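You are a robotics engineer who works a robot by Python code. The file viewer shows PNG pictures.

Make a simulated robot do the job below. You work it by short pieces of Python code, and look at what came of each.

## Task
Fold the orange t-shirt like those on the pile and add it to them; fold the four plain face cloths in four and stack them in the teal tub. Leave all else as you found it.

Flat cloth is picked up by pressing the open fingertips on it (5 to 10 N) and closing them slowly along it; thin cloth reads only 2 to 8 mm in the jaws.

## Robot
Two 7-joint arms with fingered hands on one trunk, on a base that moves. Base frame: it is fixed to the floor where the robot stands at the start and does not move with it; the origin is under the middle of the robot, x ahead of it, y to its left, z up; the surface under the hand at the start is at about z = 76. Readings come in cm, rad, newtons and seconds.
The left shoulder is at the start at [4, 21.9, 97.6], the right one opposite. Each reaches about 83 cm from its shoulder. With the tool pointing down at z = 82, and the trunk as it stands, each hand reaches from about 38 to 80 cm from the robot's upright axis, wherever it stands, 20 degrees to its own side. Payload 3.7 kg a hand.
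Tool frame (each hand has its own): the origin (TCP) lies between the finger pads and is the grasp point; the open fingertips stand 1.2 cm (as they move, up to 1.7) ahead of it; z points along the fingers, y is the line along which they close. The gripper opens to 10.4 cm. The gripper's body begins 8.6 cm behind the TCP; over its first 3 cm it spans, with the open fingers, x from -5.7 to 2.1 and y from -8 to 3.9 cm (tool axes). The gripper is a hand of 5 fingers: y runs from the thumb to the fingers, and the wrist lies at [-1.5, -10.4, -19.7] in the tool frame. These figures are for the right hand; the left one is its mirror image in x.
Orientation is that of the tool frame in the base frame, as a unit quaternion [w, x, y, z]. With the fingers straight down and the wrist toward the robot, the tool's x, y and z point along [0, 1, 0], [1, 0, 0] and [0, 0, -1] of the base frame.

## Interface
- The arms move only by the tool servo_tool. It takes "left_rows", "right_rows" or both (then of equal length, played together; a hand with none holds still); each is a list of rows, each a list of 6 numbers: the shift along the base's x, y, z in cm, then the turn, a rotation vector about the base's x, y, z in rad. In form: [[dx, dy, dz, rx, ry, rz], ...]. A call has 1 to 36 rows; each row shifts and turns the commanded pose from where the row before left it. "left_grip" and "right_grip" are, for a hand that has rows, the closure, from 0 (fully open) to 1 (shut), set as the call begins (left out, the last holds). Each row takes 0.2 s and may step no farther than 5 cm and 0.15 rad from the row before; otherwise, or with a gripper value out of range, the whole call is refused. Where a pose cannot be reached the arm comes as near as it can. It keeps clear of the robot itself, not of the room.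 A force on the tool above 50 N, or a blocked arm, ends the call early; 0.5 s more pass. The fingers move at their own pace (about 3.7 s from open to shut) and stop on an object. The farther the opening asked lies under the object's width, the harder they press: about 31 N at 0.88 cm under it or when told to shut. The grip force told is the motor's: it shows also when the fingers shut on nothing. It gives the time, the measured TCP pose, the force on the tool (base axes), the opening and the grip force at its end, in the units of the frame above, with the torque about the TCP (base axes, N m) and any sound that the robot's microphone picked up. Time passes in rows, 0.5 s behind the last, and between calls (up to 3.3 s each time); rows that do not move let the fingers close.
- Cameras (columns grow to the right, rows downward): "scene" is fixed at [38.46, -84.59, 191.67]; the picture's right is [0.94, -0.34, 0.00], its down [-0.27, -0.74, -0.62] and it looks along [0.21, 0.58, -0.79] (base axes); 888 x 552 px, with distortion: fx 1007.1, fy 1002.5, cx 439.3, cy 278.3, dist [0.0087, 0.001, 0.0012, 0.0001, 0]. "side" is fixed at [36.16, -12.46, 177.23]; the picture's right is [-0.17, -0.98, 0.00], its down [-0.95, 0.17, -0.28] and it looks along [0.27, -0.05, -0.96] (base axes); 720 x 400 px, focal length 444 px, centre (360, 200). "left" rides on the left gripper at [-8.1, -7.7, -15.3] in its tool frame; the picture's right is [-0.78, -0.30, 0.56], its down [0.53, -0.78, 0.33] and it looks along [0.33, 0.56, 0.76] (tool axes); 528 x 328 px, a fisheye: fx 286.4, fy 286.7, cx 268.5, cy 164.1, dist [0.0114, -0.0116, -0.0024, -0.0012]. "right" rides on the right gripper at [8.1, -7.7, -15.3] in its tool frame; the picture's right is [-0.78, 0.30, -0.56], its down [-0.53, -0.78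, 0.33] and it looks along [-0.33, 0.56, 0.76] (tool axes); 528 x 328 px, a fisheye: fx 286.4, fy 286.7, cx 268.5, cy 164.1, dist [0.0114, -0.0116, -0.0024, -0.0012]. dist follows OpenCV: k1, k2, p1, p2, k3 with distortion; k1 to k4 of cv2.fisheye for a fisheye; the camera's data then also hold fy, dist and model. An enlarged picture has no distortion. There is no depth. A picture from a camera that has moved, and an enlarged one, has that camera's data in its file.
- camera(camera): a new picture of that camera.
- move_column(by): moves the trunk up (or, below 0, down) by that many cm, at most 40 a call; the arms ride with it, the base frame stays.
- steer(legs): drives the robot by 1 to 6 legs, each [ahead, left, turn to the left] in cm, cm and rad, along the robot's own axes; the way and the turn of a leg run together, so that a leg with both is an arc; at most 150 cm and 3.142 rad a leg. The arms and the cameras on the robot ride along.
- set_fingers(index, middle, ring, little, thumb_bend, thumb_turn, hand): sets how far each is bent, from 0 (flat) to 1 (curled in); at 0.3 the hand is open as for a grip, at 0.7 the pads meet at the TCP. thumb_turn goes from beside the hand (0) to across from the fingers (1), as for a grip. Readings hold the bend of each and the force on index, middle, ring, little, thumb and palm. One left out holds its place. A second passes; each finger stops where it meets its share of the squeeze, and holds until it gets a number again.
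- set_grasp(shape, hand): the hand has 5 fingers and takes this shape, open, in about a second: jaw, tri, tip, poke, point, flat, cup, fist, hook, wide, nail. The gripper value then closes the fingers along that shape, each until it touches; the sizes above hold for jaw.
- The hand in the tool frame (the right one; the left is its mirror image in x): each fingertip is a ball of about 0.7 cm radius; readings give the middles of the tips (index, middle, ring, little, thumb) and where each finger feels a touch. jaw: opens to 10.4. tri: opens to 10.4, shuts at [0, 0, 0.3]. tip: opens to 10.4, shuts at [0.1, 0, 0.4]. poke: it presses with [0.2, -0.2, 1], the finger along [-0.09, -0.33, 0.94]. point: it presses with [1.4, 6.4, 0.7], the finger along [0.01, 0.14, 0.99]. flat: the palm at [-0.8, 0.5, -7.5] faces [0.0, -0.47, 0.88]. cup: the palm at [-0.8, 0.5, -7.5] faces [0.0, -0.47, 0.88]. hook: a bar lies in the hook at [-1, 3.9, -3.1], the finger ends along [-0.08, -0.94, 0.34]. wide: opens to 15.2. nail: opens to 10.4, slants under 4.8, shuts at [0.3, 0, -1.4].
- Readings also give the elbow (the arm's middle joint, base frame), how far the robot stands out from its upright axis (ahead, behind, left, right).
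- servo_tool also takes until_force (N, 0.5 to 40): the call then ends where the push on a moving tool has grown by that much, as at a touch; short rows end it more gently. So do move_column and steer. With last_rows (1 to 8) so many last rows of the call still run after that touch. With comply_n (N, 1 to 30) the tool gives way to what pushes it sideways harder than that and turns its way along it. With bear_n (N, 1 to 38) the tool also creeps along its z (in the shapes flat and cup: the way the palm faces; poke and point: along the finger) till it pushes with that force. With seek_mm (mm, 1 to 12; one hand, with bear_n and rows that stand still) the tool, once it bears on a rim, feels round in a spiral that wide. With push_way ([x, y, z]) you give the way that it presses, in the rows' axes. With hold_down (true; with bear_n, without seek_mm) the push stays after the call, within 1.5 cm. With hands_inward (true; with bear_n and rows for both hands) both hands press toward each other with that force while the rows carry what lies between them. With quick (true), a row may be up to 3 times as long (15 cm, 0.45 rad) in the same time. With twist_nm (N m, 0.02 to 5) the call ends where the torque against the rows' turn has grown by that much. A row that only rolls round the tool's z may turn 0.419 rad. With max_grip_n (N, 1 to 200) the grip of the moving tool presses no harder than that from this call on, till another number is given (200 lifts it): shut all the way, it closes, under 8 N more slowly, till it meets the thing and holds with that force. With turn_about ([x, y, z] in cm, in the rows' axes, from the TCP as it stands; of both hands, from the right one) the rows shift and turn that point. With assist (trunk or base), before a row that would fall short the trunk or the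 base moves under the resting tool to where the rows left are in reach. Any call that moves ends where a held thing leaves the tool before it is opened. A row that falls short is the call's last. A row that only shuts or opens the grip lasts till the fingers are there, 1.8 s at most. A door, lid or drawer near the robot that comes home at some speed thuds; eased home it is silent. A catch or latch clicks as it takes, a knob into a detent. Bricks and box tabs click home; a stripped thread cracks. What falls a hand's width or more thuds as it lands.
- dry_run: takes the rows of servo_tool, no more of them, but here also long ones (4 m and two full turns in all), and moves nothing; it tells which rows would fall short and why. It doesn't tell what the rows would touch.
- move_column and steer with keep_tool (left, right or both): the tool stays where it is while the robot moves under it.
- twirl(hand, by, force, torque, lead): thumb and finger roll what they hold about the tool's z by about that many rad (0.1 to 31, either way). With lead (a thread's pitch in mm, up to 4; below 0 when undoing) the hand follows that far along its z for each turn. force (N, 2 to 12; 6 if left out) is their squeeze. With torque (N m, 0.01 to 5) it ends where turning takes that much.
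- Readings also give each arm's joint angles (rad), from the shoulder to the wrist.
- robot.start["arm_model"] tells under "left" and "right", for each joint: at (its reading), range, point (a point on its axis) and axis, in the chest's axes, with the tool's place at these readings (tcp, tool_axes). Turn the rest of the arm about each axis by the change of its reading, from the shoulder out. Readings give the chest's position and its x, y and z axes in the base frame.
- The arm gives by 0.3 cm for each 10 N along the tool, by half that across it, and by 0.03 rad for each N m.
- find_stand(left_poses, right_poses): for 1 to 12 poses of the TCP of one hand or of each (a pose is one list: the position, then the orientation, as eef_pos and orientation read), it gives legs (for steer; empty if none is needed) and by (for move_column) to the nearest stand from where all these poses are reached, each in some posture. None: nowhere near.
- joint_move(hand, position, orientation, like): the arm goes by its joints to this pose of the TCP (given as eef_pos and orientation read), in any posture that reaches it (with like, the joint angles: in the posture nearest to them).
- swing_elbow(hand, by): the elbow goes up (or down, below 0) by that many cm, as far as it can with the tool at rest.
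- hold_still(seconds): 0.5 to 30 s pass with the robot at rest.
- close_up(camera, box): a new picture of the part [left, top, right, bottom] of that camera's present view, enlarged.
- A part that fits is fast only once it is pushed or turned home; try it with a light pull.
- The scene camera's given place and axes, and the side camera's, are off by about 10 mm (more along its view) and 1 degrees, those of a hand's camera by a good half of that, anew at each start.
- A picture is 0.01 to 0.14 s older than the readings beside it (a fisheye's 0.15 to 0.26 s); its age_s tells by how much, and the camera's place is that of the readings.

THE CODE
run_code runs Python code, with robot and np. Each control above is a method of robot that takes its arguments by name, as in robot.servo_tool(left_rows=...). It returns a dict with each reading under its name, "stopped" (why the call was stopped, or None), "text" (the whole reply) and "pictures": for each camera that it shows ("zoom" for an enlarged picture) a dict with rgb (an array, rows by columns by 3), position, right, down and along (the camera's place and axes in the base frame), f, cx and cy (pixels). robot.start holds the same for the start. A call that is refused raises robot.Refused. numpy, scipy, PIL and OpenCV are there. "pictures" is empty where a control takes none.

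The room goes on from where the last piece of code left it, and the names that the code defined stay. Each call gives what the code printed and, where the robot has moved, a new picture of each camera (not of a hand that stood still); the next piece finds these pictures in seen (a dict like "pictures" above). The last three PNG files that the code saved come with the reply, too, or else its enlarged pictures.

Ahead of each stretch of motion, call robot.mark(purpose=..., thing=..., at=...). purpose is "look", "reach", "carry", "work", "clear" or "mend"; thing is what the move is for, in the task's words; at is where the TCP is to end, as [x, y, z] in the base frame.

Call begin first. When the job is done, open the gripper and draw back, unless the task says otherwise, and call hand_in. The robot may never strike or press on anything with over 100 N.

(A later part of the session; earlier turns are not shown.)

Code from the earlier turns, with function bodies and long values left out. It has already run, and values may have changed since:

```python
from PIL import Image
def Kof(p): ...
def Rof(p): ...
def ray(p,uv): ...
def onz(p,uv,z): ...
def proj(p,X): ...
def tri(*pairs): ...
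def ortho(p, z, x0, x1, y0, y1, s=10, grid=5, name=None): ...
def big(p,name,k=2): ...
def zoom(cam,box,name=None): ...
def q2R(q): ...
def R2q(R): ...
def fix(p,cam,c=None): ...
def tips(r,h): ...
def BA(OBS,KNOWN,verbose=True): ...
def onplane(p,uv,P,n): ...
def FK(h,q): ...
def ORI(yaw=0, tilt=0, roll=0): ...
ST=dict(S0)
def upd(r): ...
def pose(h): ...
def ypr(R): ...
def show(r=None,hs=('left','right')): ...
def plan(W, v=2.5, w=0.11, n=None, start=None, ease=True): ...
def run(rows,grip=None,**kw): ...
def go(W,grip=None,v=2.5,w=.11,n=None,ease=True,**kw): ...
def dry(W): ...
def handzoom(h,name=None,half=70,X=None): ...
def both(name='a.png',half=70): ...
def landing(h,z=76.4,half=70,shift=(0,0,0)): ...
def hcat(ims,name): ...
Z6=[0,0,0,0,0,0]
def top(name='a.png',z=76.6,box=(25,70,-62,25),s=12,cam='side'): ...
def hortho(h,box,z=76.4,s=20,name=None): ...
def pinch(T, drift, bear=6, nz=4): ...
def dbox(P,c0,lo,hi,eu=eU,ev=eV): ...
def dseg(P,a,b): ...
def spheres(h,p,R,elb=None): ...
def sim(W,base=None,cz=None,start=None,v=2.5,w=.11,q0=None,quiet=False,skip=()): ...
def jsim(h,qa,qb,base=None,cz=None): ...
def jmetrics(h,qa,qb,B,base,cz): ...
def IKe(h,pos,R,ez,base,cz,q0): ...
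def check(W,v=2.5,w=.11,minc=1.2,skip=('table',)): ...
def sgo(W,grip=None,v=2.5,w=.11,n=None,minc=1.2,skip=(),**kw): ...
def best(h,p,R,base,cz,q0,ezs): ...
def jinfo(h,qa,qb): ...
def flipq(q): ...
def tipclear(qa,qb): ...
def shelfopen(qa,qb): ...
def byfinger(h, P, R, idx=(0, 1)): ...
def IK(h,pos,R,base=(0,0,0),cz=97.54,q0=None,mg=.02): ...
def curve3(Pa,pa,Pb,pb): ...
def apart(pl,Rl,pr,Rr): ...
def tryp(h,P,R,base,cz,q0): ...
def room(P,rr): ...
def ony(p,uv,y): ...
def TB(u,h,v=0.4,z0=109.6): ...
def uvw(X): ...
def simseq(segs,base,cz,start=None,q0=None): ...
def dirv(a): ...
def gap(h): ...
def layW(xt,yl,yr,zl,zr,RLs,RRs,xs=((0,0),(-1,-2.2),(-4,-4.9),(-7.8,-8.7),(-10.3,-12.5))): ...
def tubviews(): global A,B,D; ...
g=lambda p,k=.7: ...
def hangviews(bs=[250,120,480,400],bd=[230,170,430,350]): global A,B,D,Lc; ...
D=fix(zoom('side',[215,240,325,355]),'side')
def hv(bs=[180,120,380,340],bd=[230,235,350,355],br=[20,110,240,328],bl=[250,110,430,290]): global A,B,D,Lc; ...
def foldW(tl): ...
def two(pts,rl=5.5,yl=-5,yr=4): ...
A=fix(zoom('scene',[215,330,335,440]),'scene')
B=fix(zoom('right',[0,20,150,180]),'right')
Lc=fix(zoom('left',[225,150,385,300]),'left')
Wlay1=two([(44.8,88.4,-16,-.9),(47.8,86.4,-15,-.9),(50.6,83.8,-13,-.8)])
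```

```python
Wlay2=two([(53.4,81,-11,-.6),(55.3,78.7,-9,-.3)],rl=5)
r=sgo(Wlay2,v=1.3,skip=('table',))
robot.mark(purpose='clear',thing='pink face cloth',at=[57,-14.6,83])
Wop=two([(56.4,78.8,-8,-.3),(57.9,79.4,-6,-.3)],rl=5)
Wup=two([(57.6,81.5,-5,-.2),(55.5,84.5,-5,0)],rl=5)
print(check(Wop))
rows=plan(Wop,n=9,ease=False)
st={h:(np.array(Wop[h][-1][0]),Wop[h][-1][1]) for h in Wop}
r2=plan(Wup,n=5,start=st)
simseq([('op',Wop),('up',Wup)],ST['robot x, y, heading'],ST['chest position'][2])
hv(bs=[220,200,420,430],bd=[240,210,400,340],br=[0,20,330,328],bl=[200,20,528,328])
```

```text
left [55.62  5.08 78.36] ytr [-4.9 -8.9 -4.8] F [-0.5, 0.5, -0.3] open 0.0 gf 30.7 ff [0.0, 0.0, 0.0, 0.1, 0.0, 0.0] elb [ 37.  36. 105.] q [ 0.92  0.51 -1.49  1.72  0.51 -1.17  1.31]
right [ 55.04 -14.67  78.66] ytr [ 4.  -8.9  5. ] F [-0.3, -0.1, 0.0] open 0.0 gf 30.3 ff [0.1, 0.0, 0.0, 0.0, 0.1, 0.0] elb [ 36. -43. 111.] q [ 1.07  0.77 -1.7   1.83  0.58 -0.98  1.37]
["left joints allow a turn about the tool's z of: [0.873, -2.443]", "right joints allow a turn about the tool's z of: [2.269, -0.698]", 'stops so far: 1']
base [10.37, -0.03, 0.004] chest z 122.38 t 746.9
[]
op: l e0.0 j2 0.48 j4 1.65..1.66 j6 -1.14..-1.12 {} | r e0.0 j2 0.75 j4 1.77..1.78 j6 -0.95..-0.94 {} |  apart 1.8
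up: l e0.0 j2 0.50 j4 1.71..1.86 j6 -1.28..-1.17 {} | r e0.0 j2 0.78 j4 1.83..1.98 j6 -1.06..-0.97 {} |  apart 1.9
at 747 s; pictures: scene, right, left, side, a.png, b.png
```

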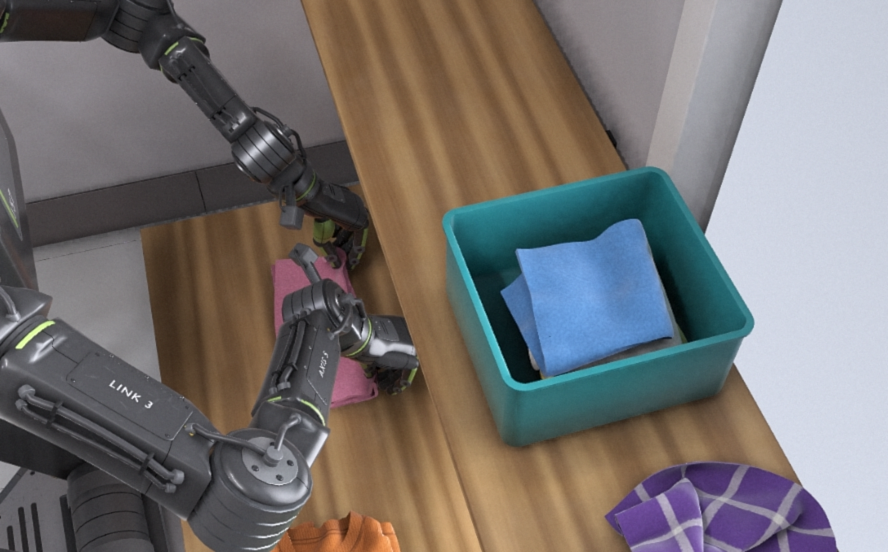

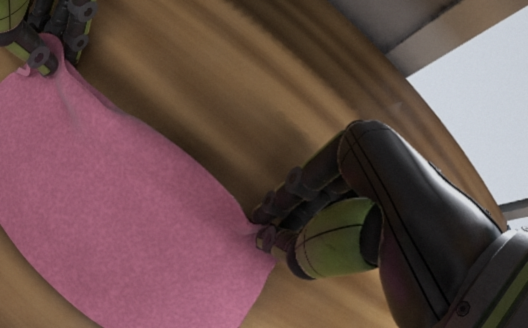

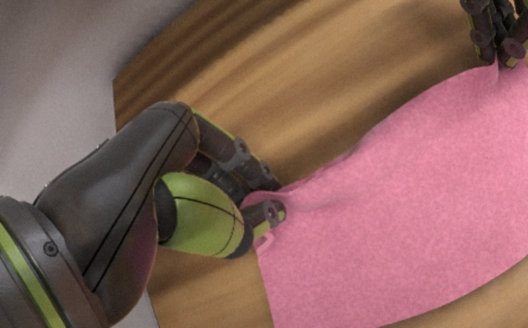

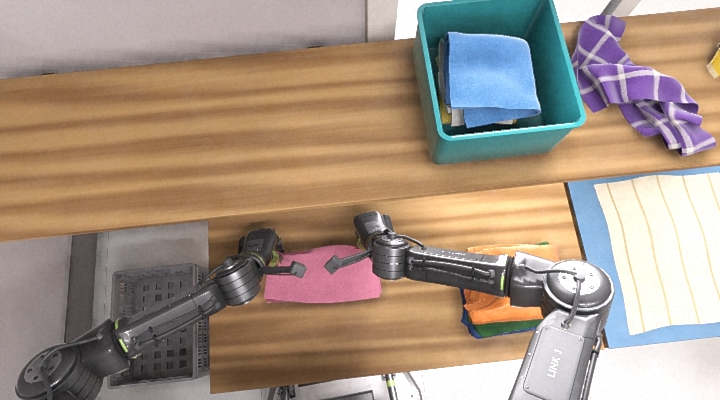

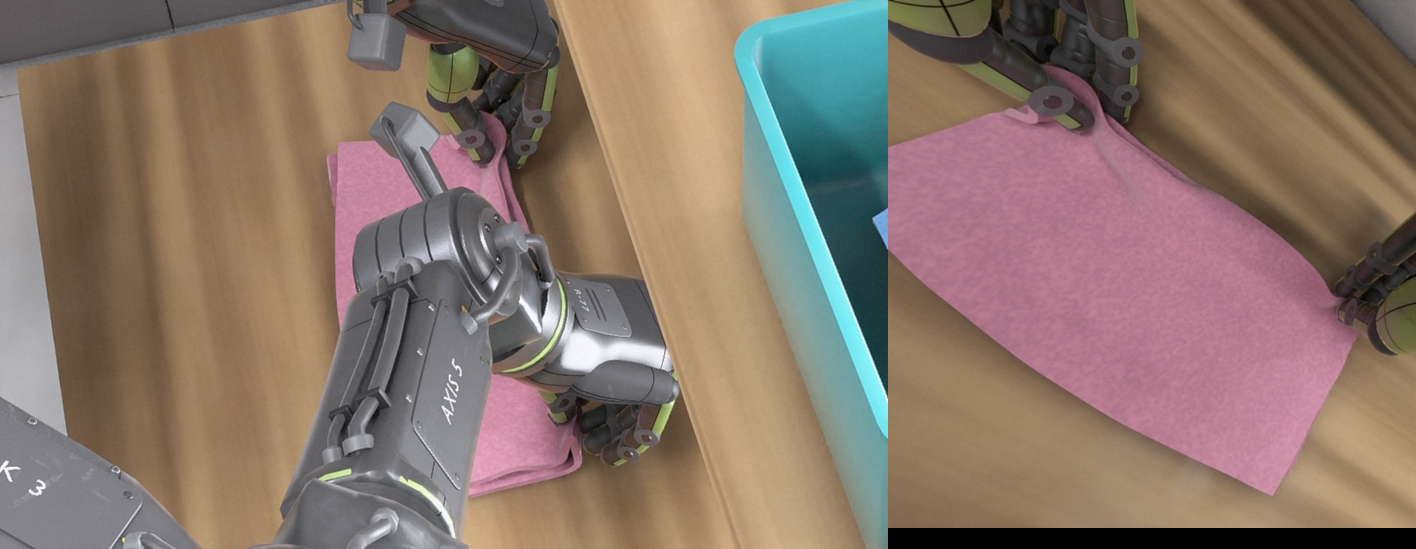

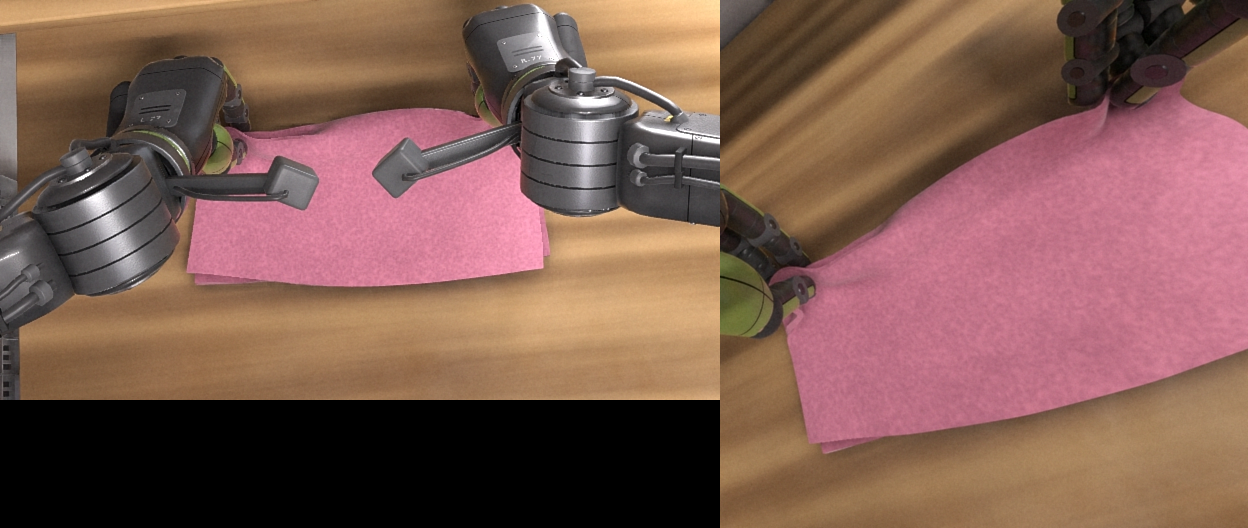

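```python
Wop={'left':[((57.2,5.1,78.4),ORI(-5,-8,-5)),((59.1,5.1,79.0),ORI(-5,-6,-5))],'right':[((56.2,-14.6,78.8),ORI(4,-8,5)),((57.7,-14.6,79.4),ORI(4,-6,5))]}
Wup={'left':[((58.8,5.6,81.8),ORI(-5,-5,-5)),((55.5,8.5,86),ORI(-5,-5,-5))],'right':[((57.4,-14.6,82),ORI(4,-5,5)),((54,-14.8,85.5),ORI(8,-5,4))]}
simseq([('op',Wop),('up',Wup)],ST['robot x, y, heading'],ST['chest position'][2])
rows=plan(Wop,n=9,ease=False)
st={h:(np.array(Wop[h][-1][0]),Wop[h][-1][1]) for h in Wop}
r2=plan(Wup,n=6,start=st)
robot.mark(purpose='clear',thing='pink face cloth',at=[54,-14.8,85.5])
r=run({h:rows[h]+r2[h] for h in rows},grip=.47);show(r)
hv(bs=[220,200,420,430],bd=[240,210,400,340],br=[0,20,330,328],bl=[200,20,528,328])
```

```text
op: l e0.0 j2 0.47 j4 1.61..1.64 j6 -1.13..-1.11 {} | r e0.0 j2 0.75 j4 1.76..1.78 j6 -0.95..-0.93 {} |  apart 1.8
up: l e0.0 j2 0.49 j4 1.66..1.94 j6 -1.26..-1.14 {} | r e0.0 j2 0.77 j4 1.81..2.03 j6 -1.06..-0.96 {} |  apart 2.2
left [55.53  8.57 86.08] ytr [-4.9 -5.1 -5. ] F [-0.4, 0.6, -0.2] open 5.54 gf 0.0 ff [0.1, 0.0, 0.0, 0.1, 0.0, 0.0] elb [ 37.  40. 109.] q [ 1.01  0.67 -1.44  1.96  0.57 -1.27  1.31]
right [ 53.94 -14.74  85.54] ytr [ 7.7 -4.9  4. ] F [0.0, -0.4, 0.2] open 5.47 gf 0.0 ff [0.0, 0.0, 0.0, 0.0, 0.0, 0.0] elb [ 35. -45. 114.] q [ 1.17  0.87 -1.68  2.05  0.6  -1.08  1.34]
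["left joints allow a turn about the tool's z of: [3.665, -1.92]", "right joints allow a turn about the tool's z of: [1.92, -0.698]", 'stops so far: 1']
base [10.37, -0.03, 0.004] chest z 122.29 t 750.4
at 750 s; pictures: scene, right, left, side, a.png, b.png
```

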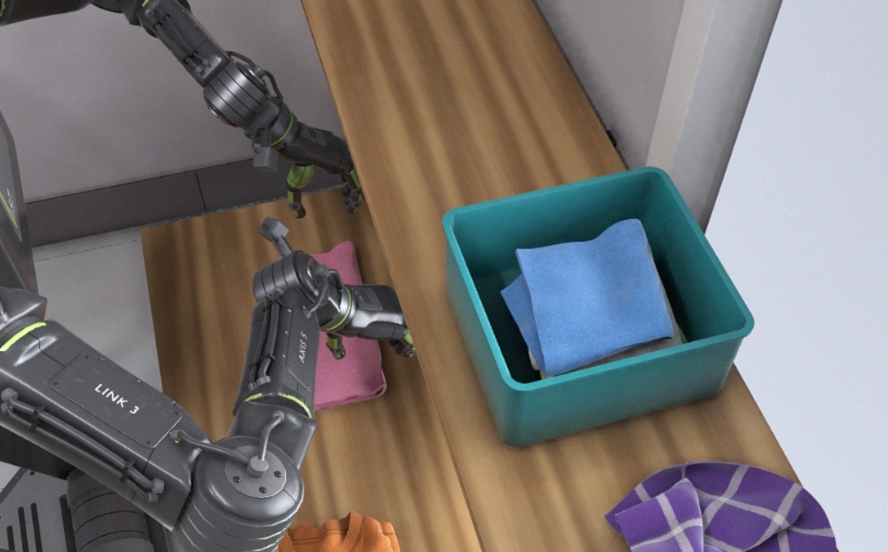

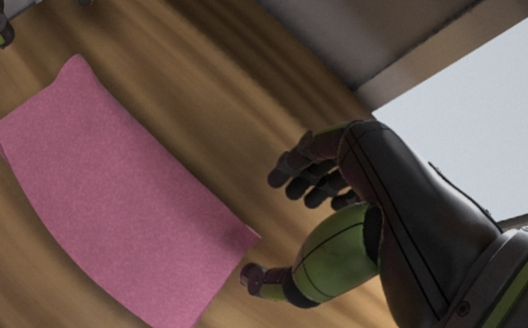

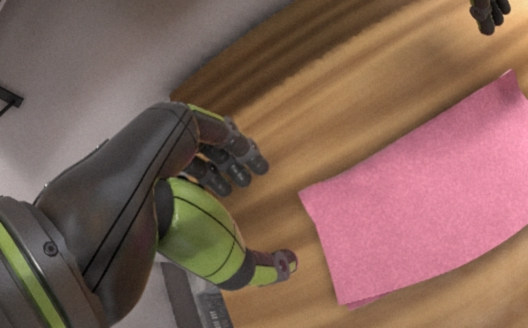

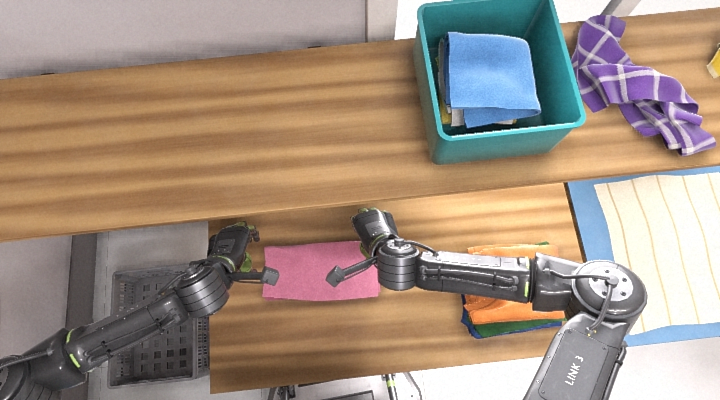

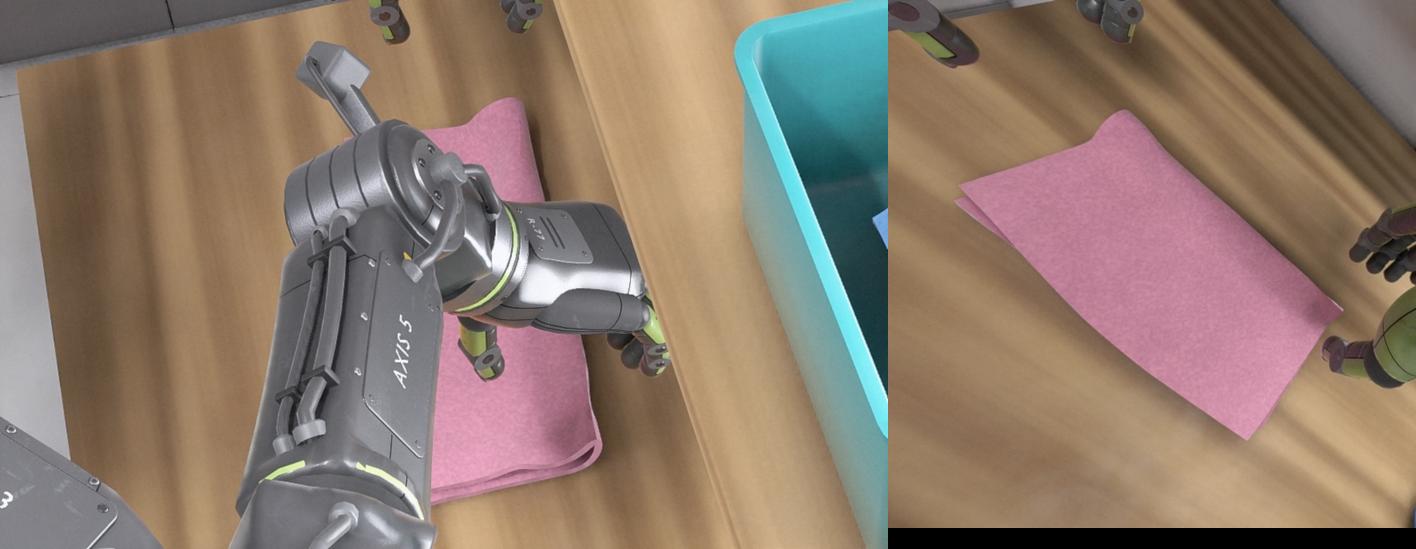

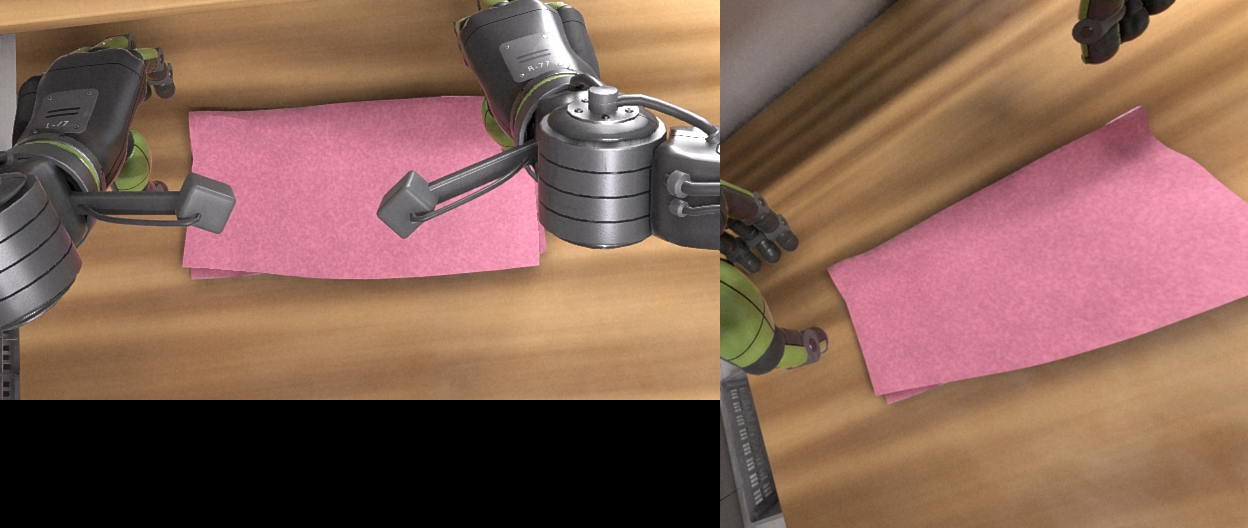

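```python
print('TL near',tri((B,(960-888,185)),(Lc,(875-720,394)),(D,(183,266))))
print('BL near',tri((B,(955-888,202)),(Lc,(888-720,403)),(D,(192,279))))
print('TR near',tri((B,(1248-888,439)),(D,(539,265))))
print('fold L',tri((B,(1128-888,111)),(Lc,(828-720,268)),(D,(189,112))))
print('fold R',tri((B,(1343-888,310)),(Lc,(1140-720,106)),(A,(598,440))))
a=hortho('right',(40,64,-22,14),z=76.9,s=20,name='a.png')
c=top('b.png',z=76.9,box=(40,64,-22,14),s=20)
```

```text
TL near (array([47.82,  9.25, 77.54]), [0.21, 0.16, 0.11])
BL near (array([46.87,  8.81, 77.08]), [0.19, 0.15, 0.09])
TR near (array([ 43.44, -15.74,  77.45]), [0.09, 0.09])
fold L (array([58.39,  7.32, 78.87]), [0.23, 0.04, 0.21])
fold R (array([ 55.55, -17.31,  78.28]), [0.12, 0.12, 0.0])
at 750 s; pictures: a.png, b.png
```

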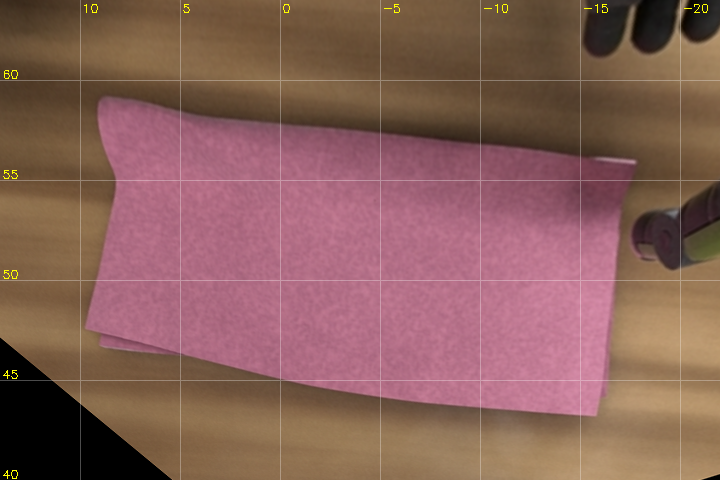

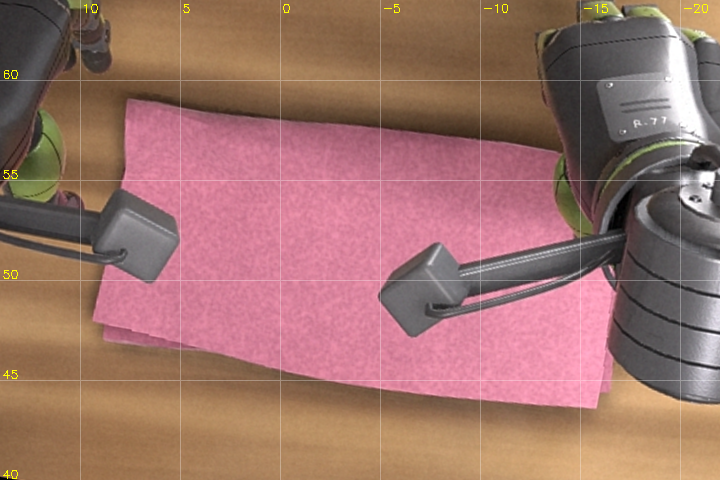

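```python
Wa={'right':[((48,-12.5,86.5),ORI(40,-2,2)),((50.3,-5.5,82.5),ORI(78,2,0)),((50.9,-4.1,78.6),ORI(83,2,0))],
    'left':[((50,15,90),ORI(-8,-8,-3)),((46,19.5,95),ORI(-10,-12,0)),((45.5,20,96),ORI(-10,-12,0))]}
Wl={'right':[((50.7,-4.2,80.5),ORI(83,1,0)),((48.5,-4.8,85),ORI(76,-3,0)),((44.4,-6,89.5),ORI(50,-10,0)),((40.7,-7.2,91.3),ORI(18,-17,0)),((38.8,-8,91),ORI(-4,-22,0))]}
simseq([('approach',Wa),('lift',Wl)],ST['robot x, y, heading'],ST['chest position'][2])
print(check(Wa))
```

```text
approach: l e0.0 j2 0.69 j4 1.98..2.40 j6 -1.41..-1.27 {} | r e0.0 j2 0.58 j4 1.65..2.19 j6 -1.04..-0.36 {} |  apart 7.2
lift: r e0.0 j2 0.59 j4 1.69..2.37 j6 -1.59..-0.39 {} |  apart 8.0
[]
at 750 s; pictures: none, as the robot has not moved
```

```python
robot.mark(purpose='reach',thing='pink face cloth',at=[50.9,-4.1,77.55])
r=sgo(Wa,skip=('table',))
r=upd(robot.servo_tool(right_rows=[Z6]*7,bear_n=6.5));show(r,['right'])
print(ST['right_torque'],tips(ST,'right').round(2))
a=hortho('right',(40,64,-22,14),z=76.9,s=20,name='a.png')
a=hortho('left',(40,64,-22,14),z=76.9,s=20,name='b.png')
```

```text
right [50.87 -4.15 78.62] ytr [83.1  2.1  0.2] F [0.4, -0.3, 0.4] open 5.47 gf 0.1 ff [0.0, 0.1, 0.0, 0.1, 0.1, 0.0] elb [ 42. -37. 115.] q [ 1.35  0.56 -2.1   1.66  1.7  -0.31 -0.56]
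left [45.49 19.96 95.98] ytr [ -9.7 -12.    0. ] F [-0.3, 0.7, 0.0] open 5.54 gf 0.1 ff [0.1, 0.1, 0.1, 0.1, 0.1, 0.0] elb [ 29.  50. 117.] q [ 1.17  1.13 -1.33  2.42  0.97 -1.41  1.11]
["left joints allow a turn about the tool's z of: [4.014, -1.745]", "right joints allow a turn about the tool's z of: [0.0, -2.793]", 'stops so far: 1']
base [10.37, -0.03, 0.004] chest z 122.33 t 754.7
right [50.95 -4.02 77.53] ytr [83.   1.9  0.2] F [-0.5, -0.3, 5.5] open 5.52 gf 0.1 ff [0.0, 0.0, 0.0, 0.0, 0.0, 0.0] elb [ 41. -37. 114.] q [ 1.32  0.55 -2.09  1.62  1.71 -0.31 -0.59]
["right joints allow a turn about the tool's z of: [0.0, -2.793]", 'stops so far: 1']
base [10.37, -0.03, 0.003] chest z 122.33 t 756.4
[-0.16, 0.02, -0.03] [[50.73 -0.51 77.22]
 [52.49 -0.72 77.29]
 [54.1  -0.89 77.59]
 [55.67 -0.96 78.91]
 [50.56 -7.51 77.16]]
at 756 s; pictures: scene, right, left, side, a.png, b.png
```

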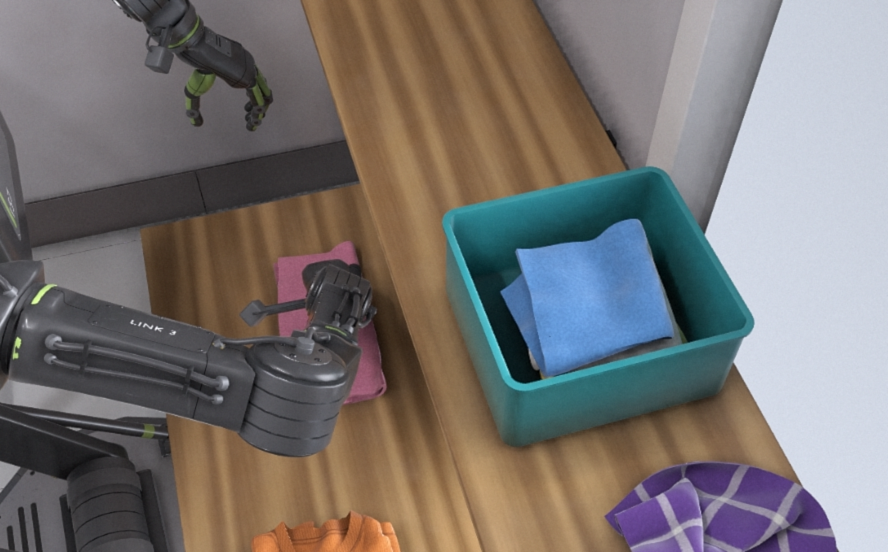

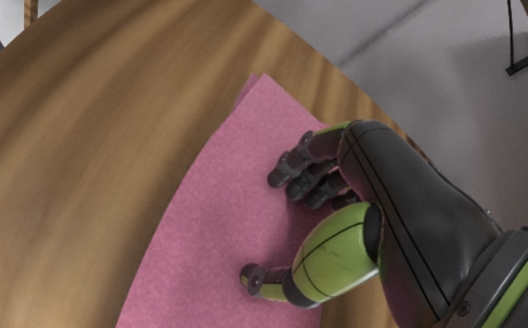

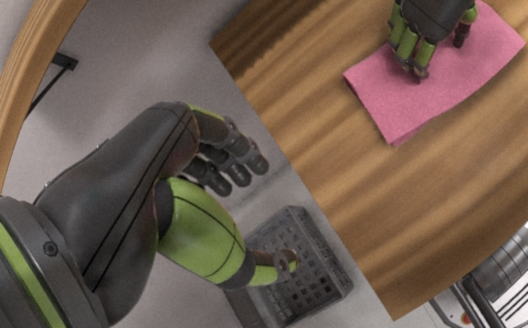

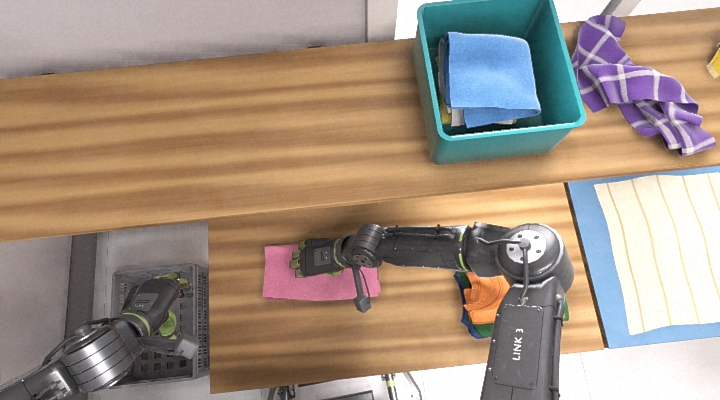

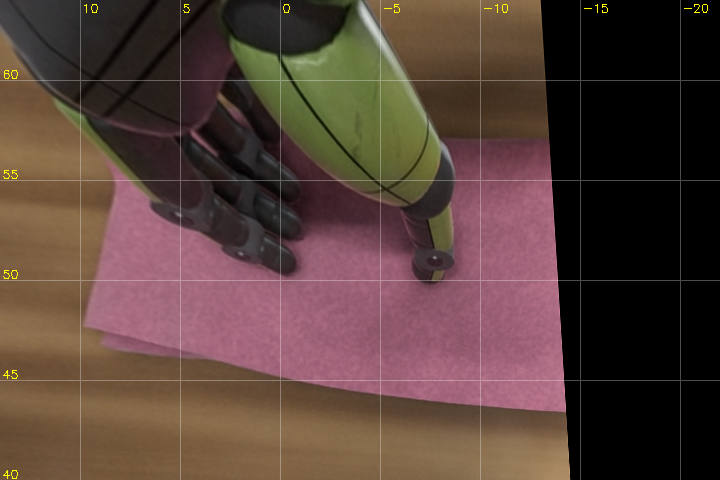

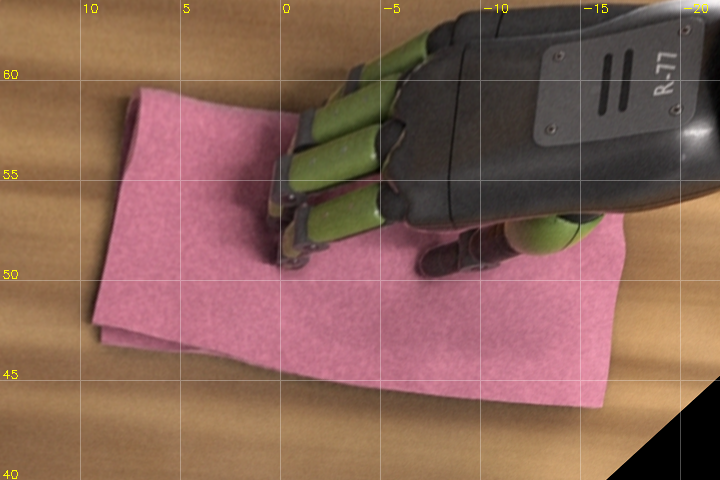

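```python
ax=dirv(83+90)*.007
r=upd(robot.servo_tool(right_rows=[[0,0,0,*ax]]*2+[Z6]*9,right_grip=1,bear_n=7));show(r,['right'])
print(gap('right'),ST['right_torque'],np.array(ST['right_fingertips']))
hcat([handzoom('right',half=90)['rgb'],zoom('left',[330,0,528,160])['rgb']],'a.png')
c=top('b.png',z=76.9,box=(40,64,-22,14),s=20)
```

```text
right [51.02 -4.11 77.47] ytr [83.   1.3  0.2] F [1.1, -1.0, 5.2] open 0.17 gf 31.4 ff [0.0, 0.1, 0.0, 0.0, 0.0, 0.0] elb [ 42. -37. 115.] q [ 1.33  0.54 -2.1   1.62  1.7  -0.32 -0.56]
["right joints allow a turn about the tool's z of: [0.0, -2.618]", 'stops so far: 1']
base [10.37, -0.03, 0.003] chest z 122.32 t 759.3
2.04 [-0.06, 0.01, -0.03] [[ 0.67 -0.04  0.27]
 [-1.11  0.09  0.29]
 [-2.7  -0.18  0.1 ]
 [-4.18  0.26 -1.27]
 [-0.02 -2.02  0.21]]
at 759 s; pictures: scene, right, side, a.png, b.png
```

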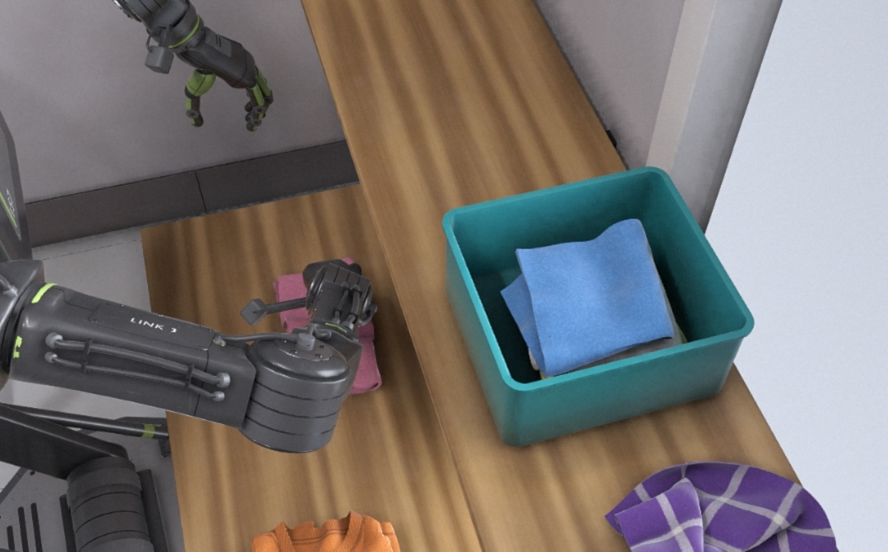

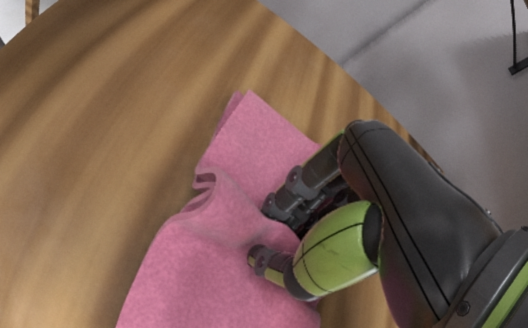

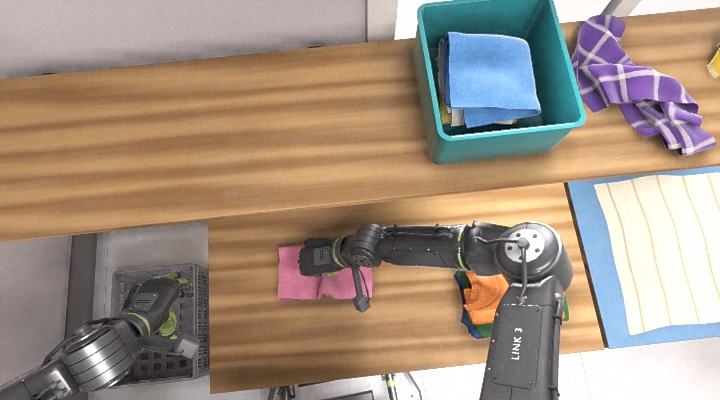

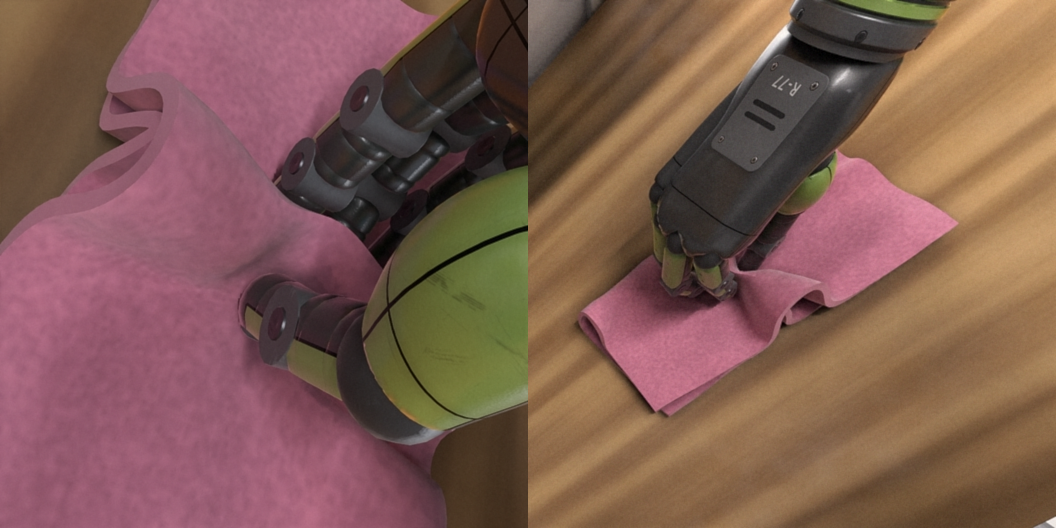

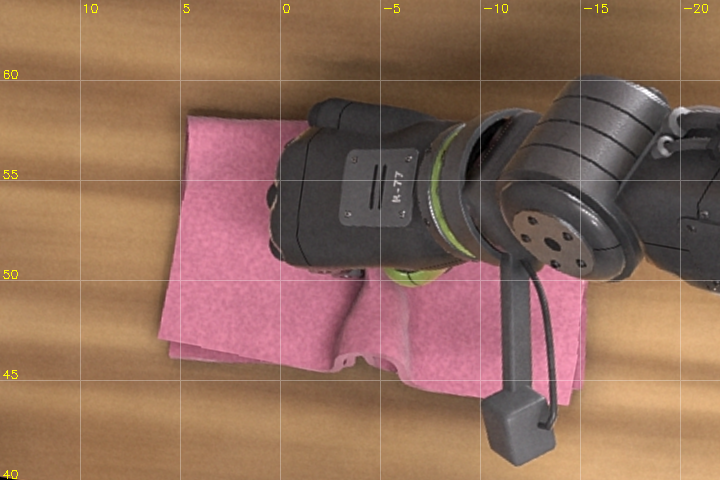

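```python
robot.mark(purpose='work',thing='pink face cloth',at=[38.8,-8,91])
r=sgo(Wl,v=2.2,skip=('table',))
print(gap('right'))
hv(bs=[170,230,330,420],bd=[270,250,400,380],br=[130,120,380,328],bl=[380,0,528,200])
```

```text
right [38.68 -7.94 90.79] ytr [ -4.  -22.   -0.1] F [-0.9, -0.3, -0.2] open 0.0 gf 31.0 ff [0.0, 0.0, 0.0, 0.0, 0.0, 0.1] elb [ 41. -38. 116.] q [ 1.36  0.59 -1.77  2.37  0.97 -1.57  1.9 ]
["right joints allow a turn about the tool's z of: [1.222, -4.538]", 'stops so far: 1']
base [10.37, -0.03, 0.004] chest z 122.35 t 764.0
1.65
at 764 s; pictures: scene, right, side, a.png, b.png
```

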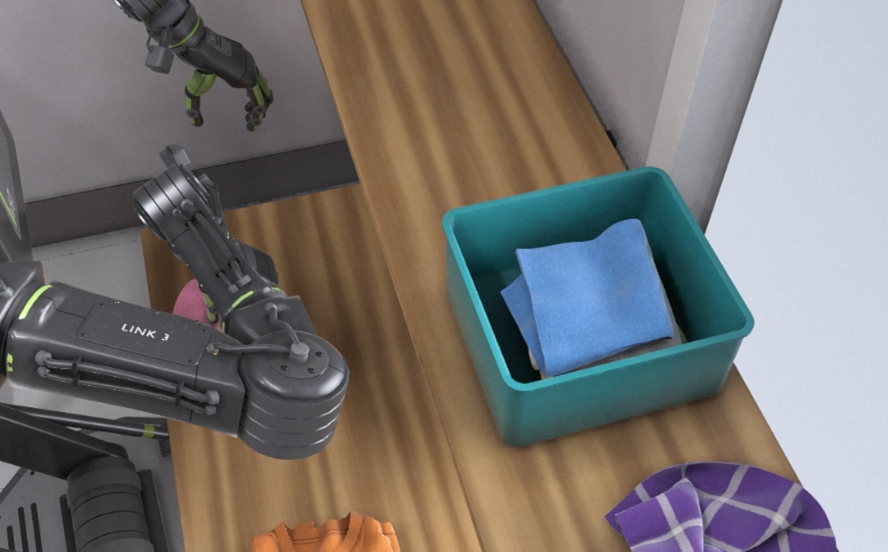

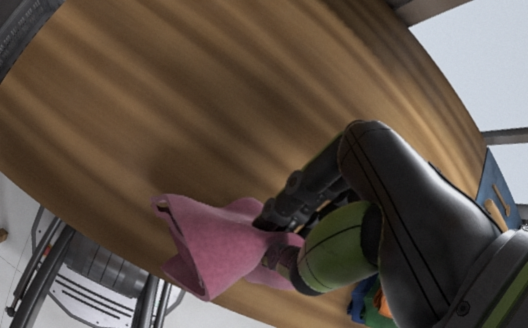

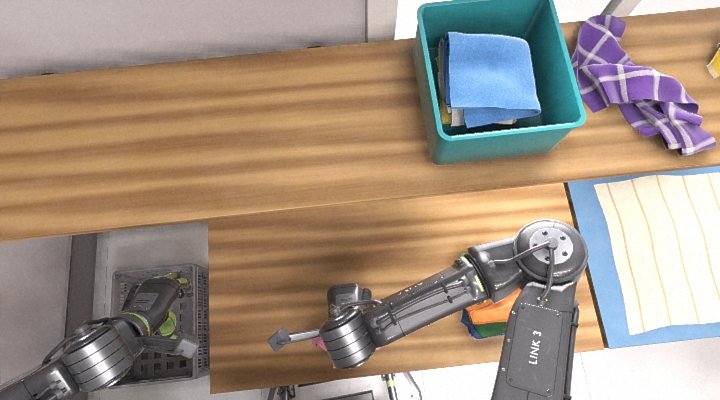

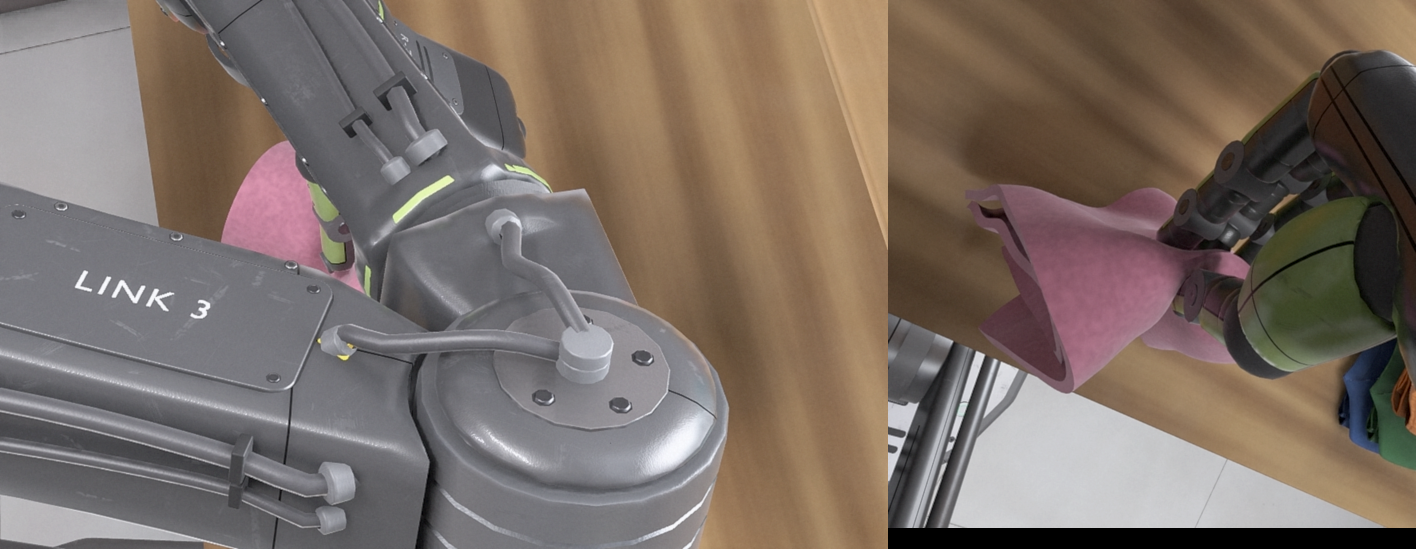

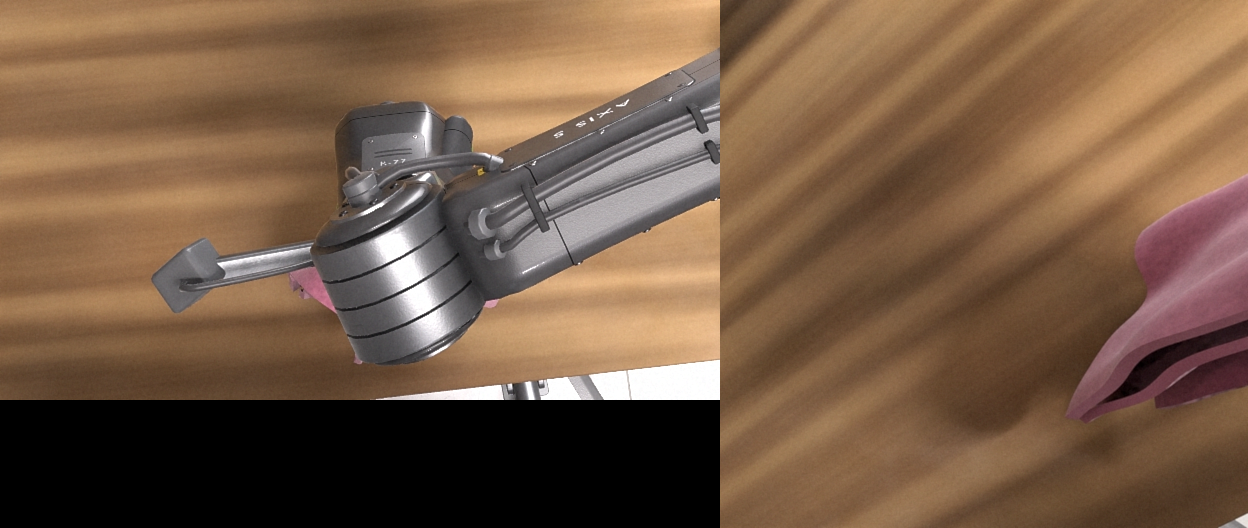

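```python
pl=robot.camera(camera='left')['pictures']['left']
B=fix(zoom('right',[135,170,315,320]),'right');Lc=fix(zoom('left',[440,30,528,190]),'left')
hcat([g(B,.7),g(Lc,.7)],'a.png');Image.fromarray(pl['rgb']).save('b.png')
print(B['rgb'].shape,Lc['rgb'].shape)
print(tips(ST,'right').round(1))
```

```text
(528, 528, 3) (528, 528, 3)
[[ 38.3  -7.4  90.7]
 [ 38.6  -9.1  90.3]
 [ 38.6 -10.5  90.6]
 [ 39.1 -12.2  91.9]
 [ 36.9  -8.7  91.3]]
at 765 s; pictures: a.png, b.png
```

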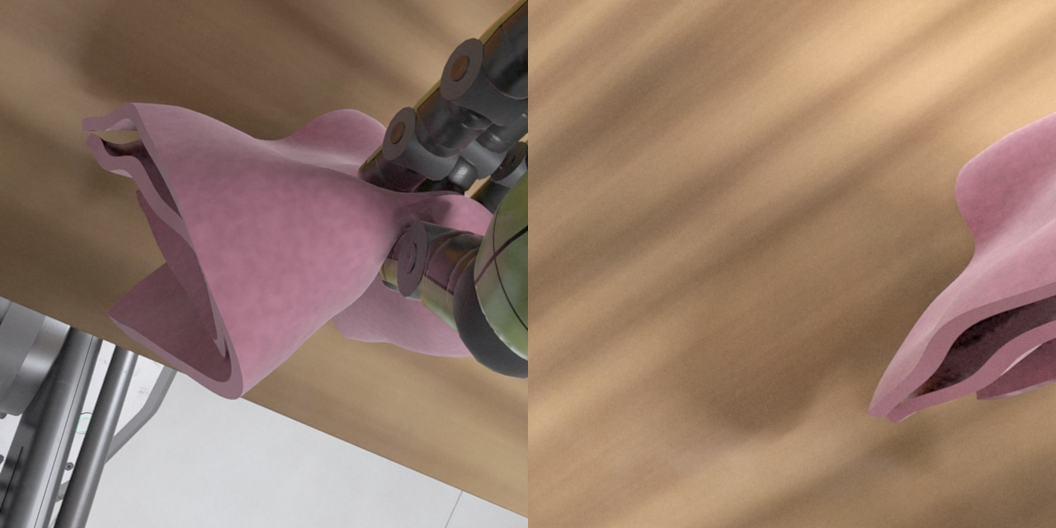

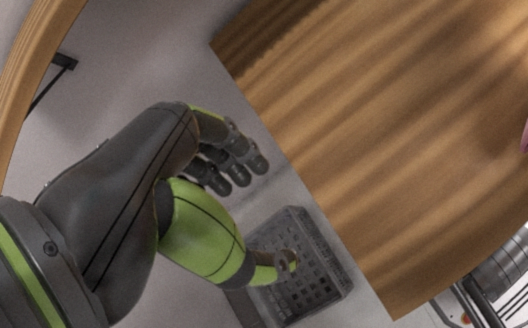

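```python
print('far-left corner outer',tri((B,(85,122)),(Lc,(342,412)),(D,(290,282))))
print('far-left corner inner',tri((B,(86,143)),(Lc,(362,420))))
print('apex',tri((B,(236,396)),(D,(357,363))))
print('near-left corner?',tri((B,(108,315)),(Lc,(450,398))),tri((B,(137,192)),(Lc,(450,398))))
for z in (78,80,82,84,86,88): print(z,onz(B,(108,315),z).round(1),onz(B,(236,396),z).round(1),onz(B,(350,112),z).round(1),onz(B,(400,345),z).round(1))
print('bulge',tri((B,(345,112)),(Lc,(430,185))))
D2=fix(zoom('side',[305,325,375,365]),'side');A2=fix(zoom('scene',[160,265,240,335]),'scene')
hcat([g(D2,.7),g(A2,.7)],'a.png')
```

```text
far-left corner outer (array([36.23, -0.67, 82.15]), [0.3, 0.16, 0.43])
far-left corner inner (array([35.33, -1.12, 81.19]), [0.1, 0.1])
apex (array([32.23, -5.4 , 92.2 ]), [0.75, 0.75])
near-left corner? (array([33.  , -3.18, 83.51]), [2.1, 2.1]) (array([34.35, -3.56, 80.42]), [0.07, 0.07])
78 [[29.3 -5.2 78. ]] [[ 28.  -11.5  78. ]] [[ 40.6 -10.5  78. ]] [[ 32.2 -17.7  78. ]]
80 [[29.9 -4.8 80. ]] [[ 28.7 -10.7  80. ]] [[40.4 -9.8 80. ]] [[ 32.6 -16.5  80. ]]
82 [[30.5 -4.4 82. ]] [[29.4 -9.9 82. ]] [[40.3 -9.  82. ]] [[ 33.  -15.2  82. ]]
84 [[31.1 -4.  84. ]] [[30.1 -9.1 84. ]] [[40.1 -8.3 84. ]] [[ 33.4 -14.   84. ]]
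86 [[31.7 -3.6 86. ]] [[30.8 -8.3 86. ]] [[40.  -7.6 86. ]] [[ 33.8 -12.8  86. ]]
88 [[32.3 -3.3 88. ]] [[31.5 -7.4 88. ]] [[39.8 -6.8 88. ]] [[ 34.2 -11.6  88. ]]
bulge (array([40.35, -9.75, 79.54]), [0.01, 0.01])
at 765 s; pictures: a.png
```

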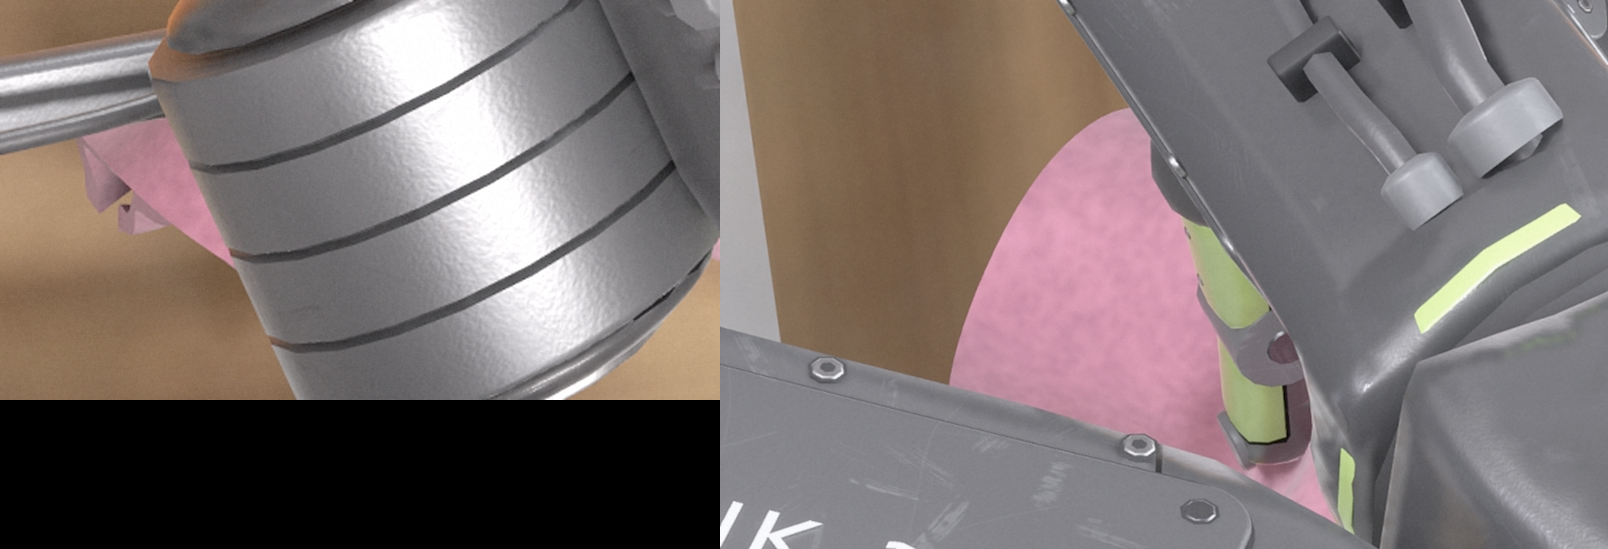

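```python
Wd={'right':[((39.0,-8,88.3),ORI(-4,-22,0)),((41.5,-8,86.4),ORI(-4,-20,0)),((44.7,-8,84.8),ORI(-4,-18,0)),((48.3,-8,82.3),ORI(-4,-15,0))]}
robot.mark(purpose='work',thing='pink face cloth',at=[51,-8,79.8])
r=sgo(Wd,v=1.4,skip=('table',))
print(gap('right'))
hv(bs=[200,250,380,420],bd=[270,240,400,360],br=[100,130,380,328],bl=[380,0,528,180])
```

```text
right [48.28 -8.04 82.3 ] ytr [ -4.  -15.   -0.1] F [-0.8, -0.2, 0.3] open 0.0 gf 30.5 ff [0.0, 0.0, 0.0, 0.0, 0.0, 0.0] elb [ 41. -37. 113.] q [ 1.26  0.55 -1.87  2.01  0.72 -1.33  1.74]
["right joints allow a turn about the tool's z of: [1.745, -1.047]", 'stops so far: 1']
base [10.37, -0.03, 0.004] chest z 122.38 t 768.1
1.68
at 768 s; pictures: scene, right, side, a.png, b.png
```

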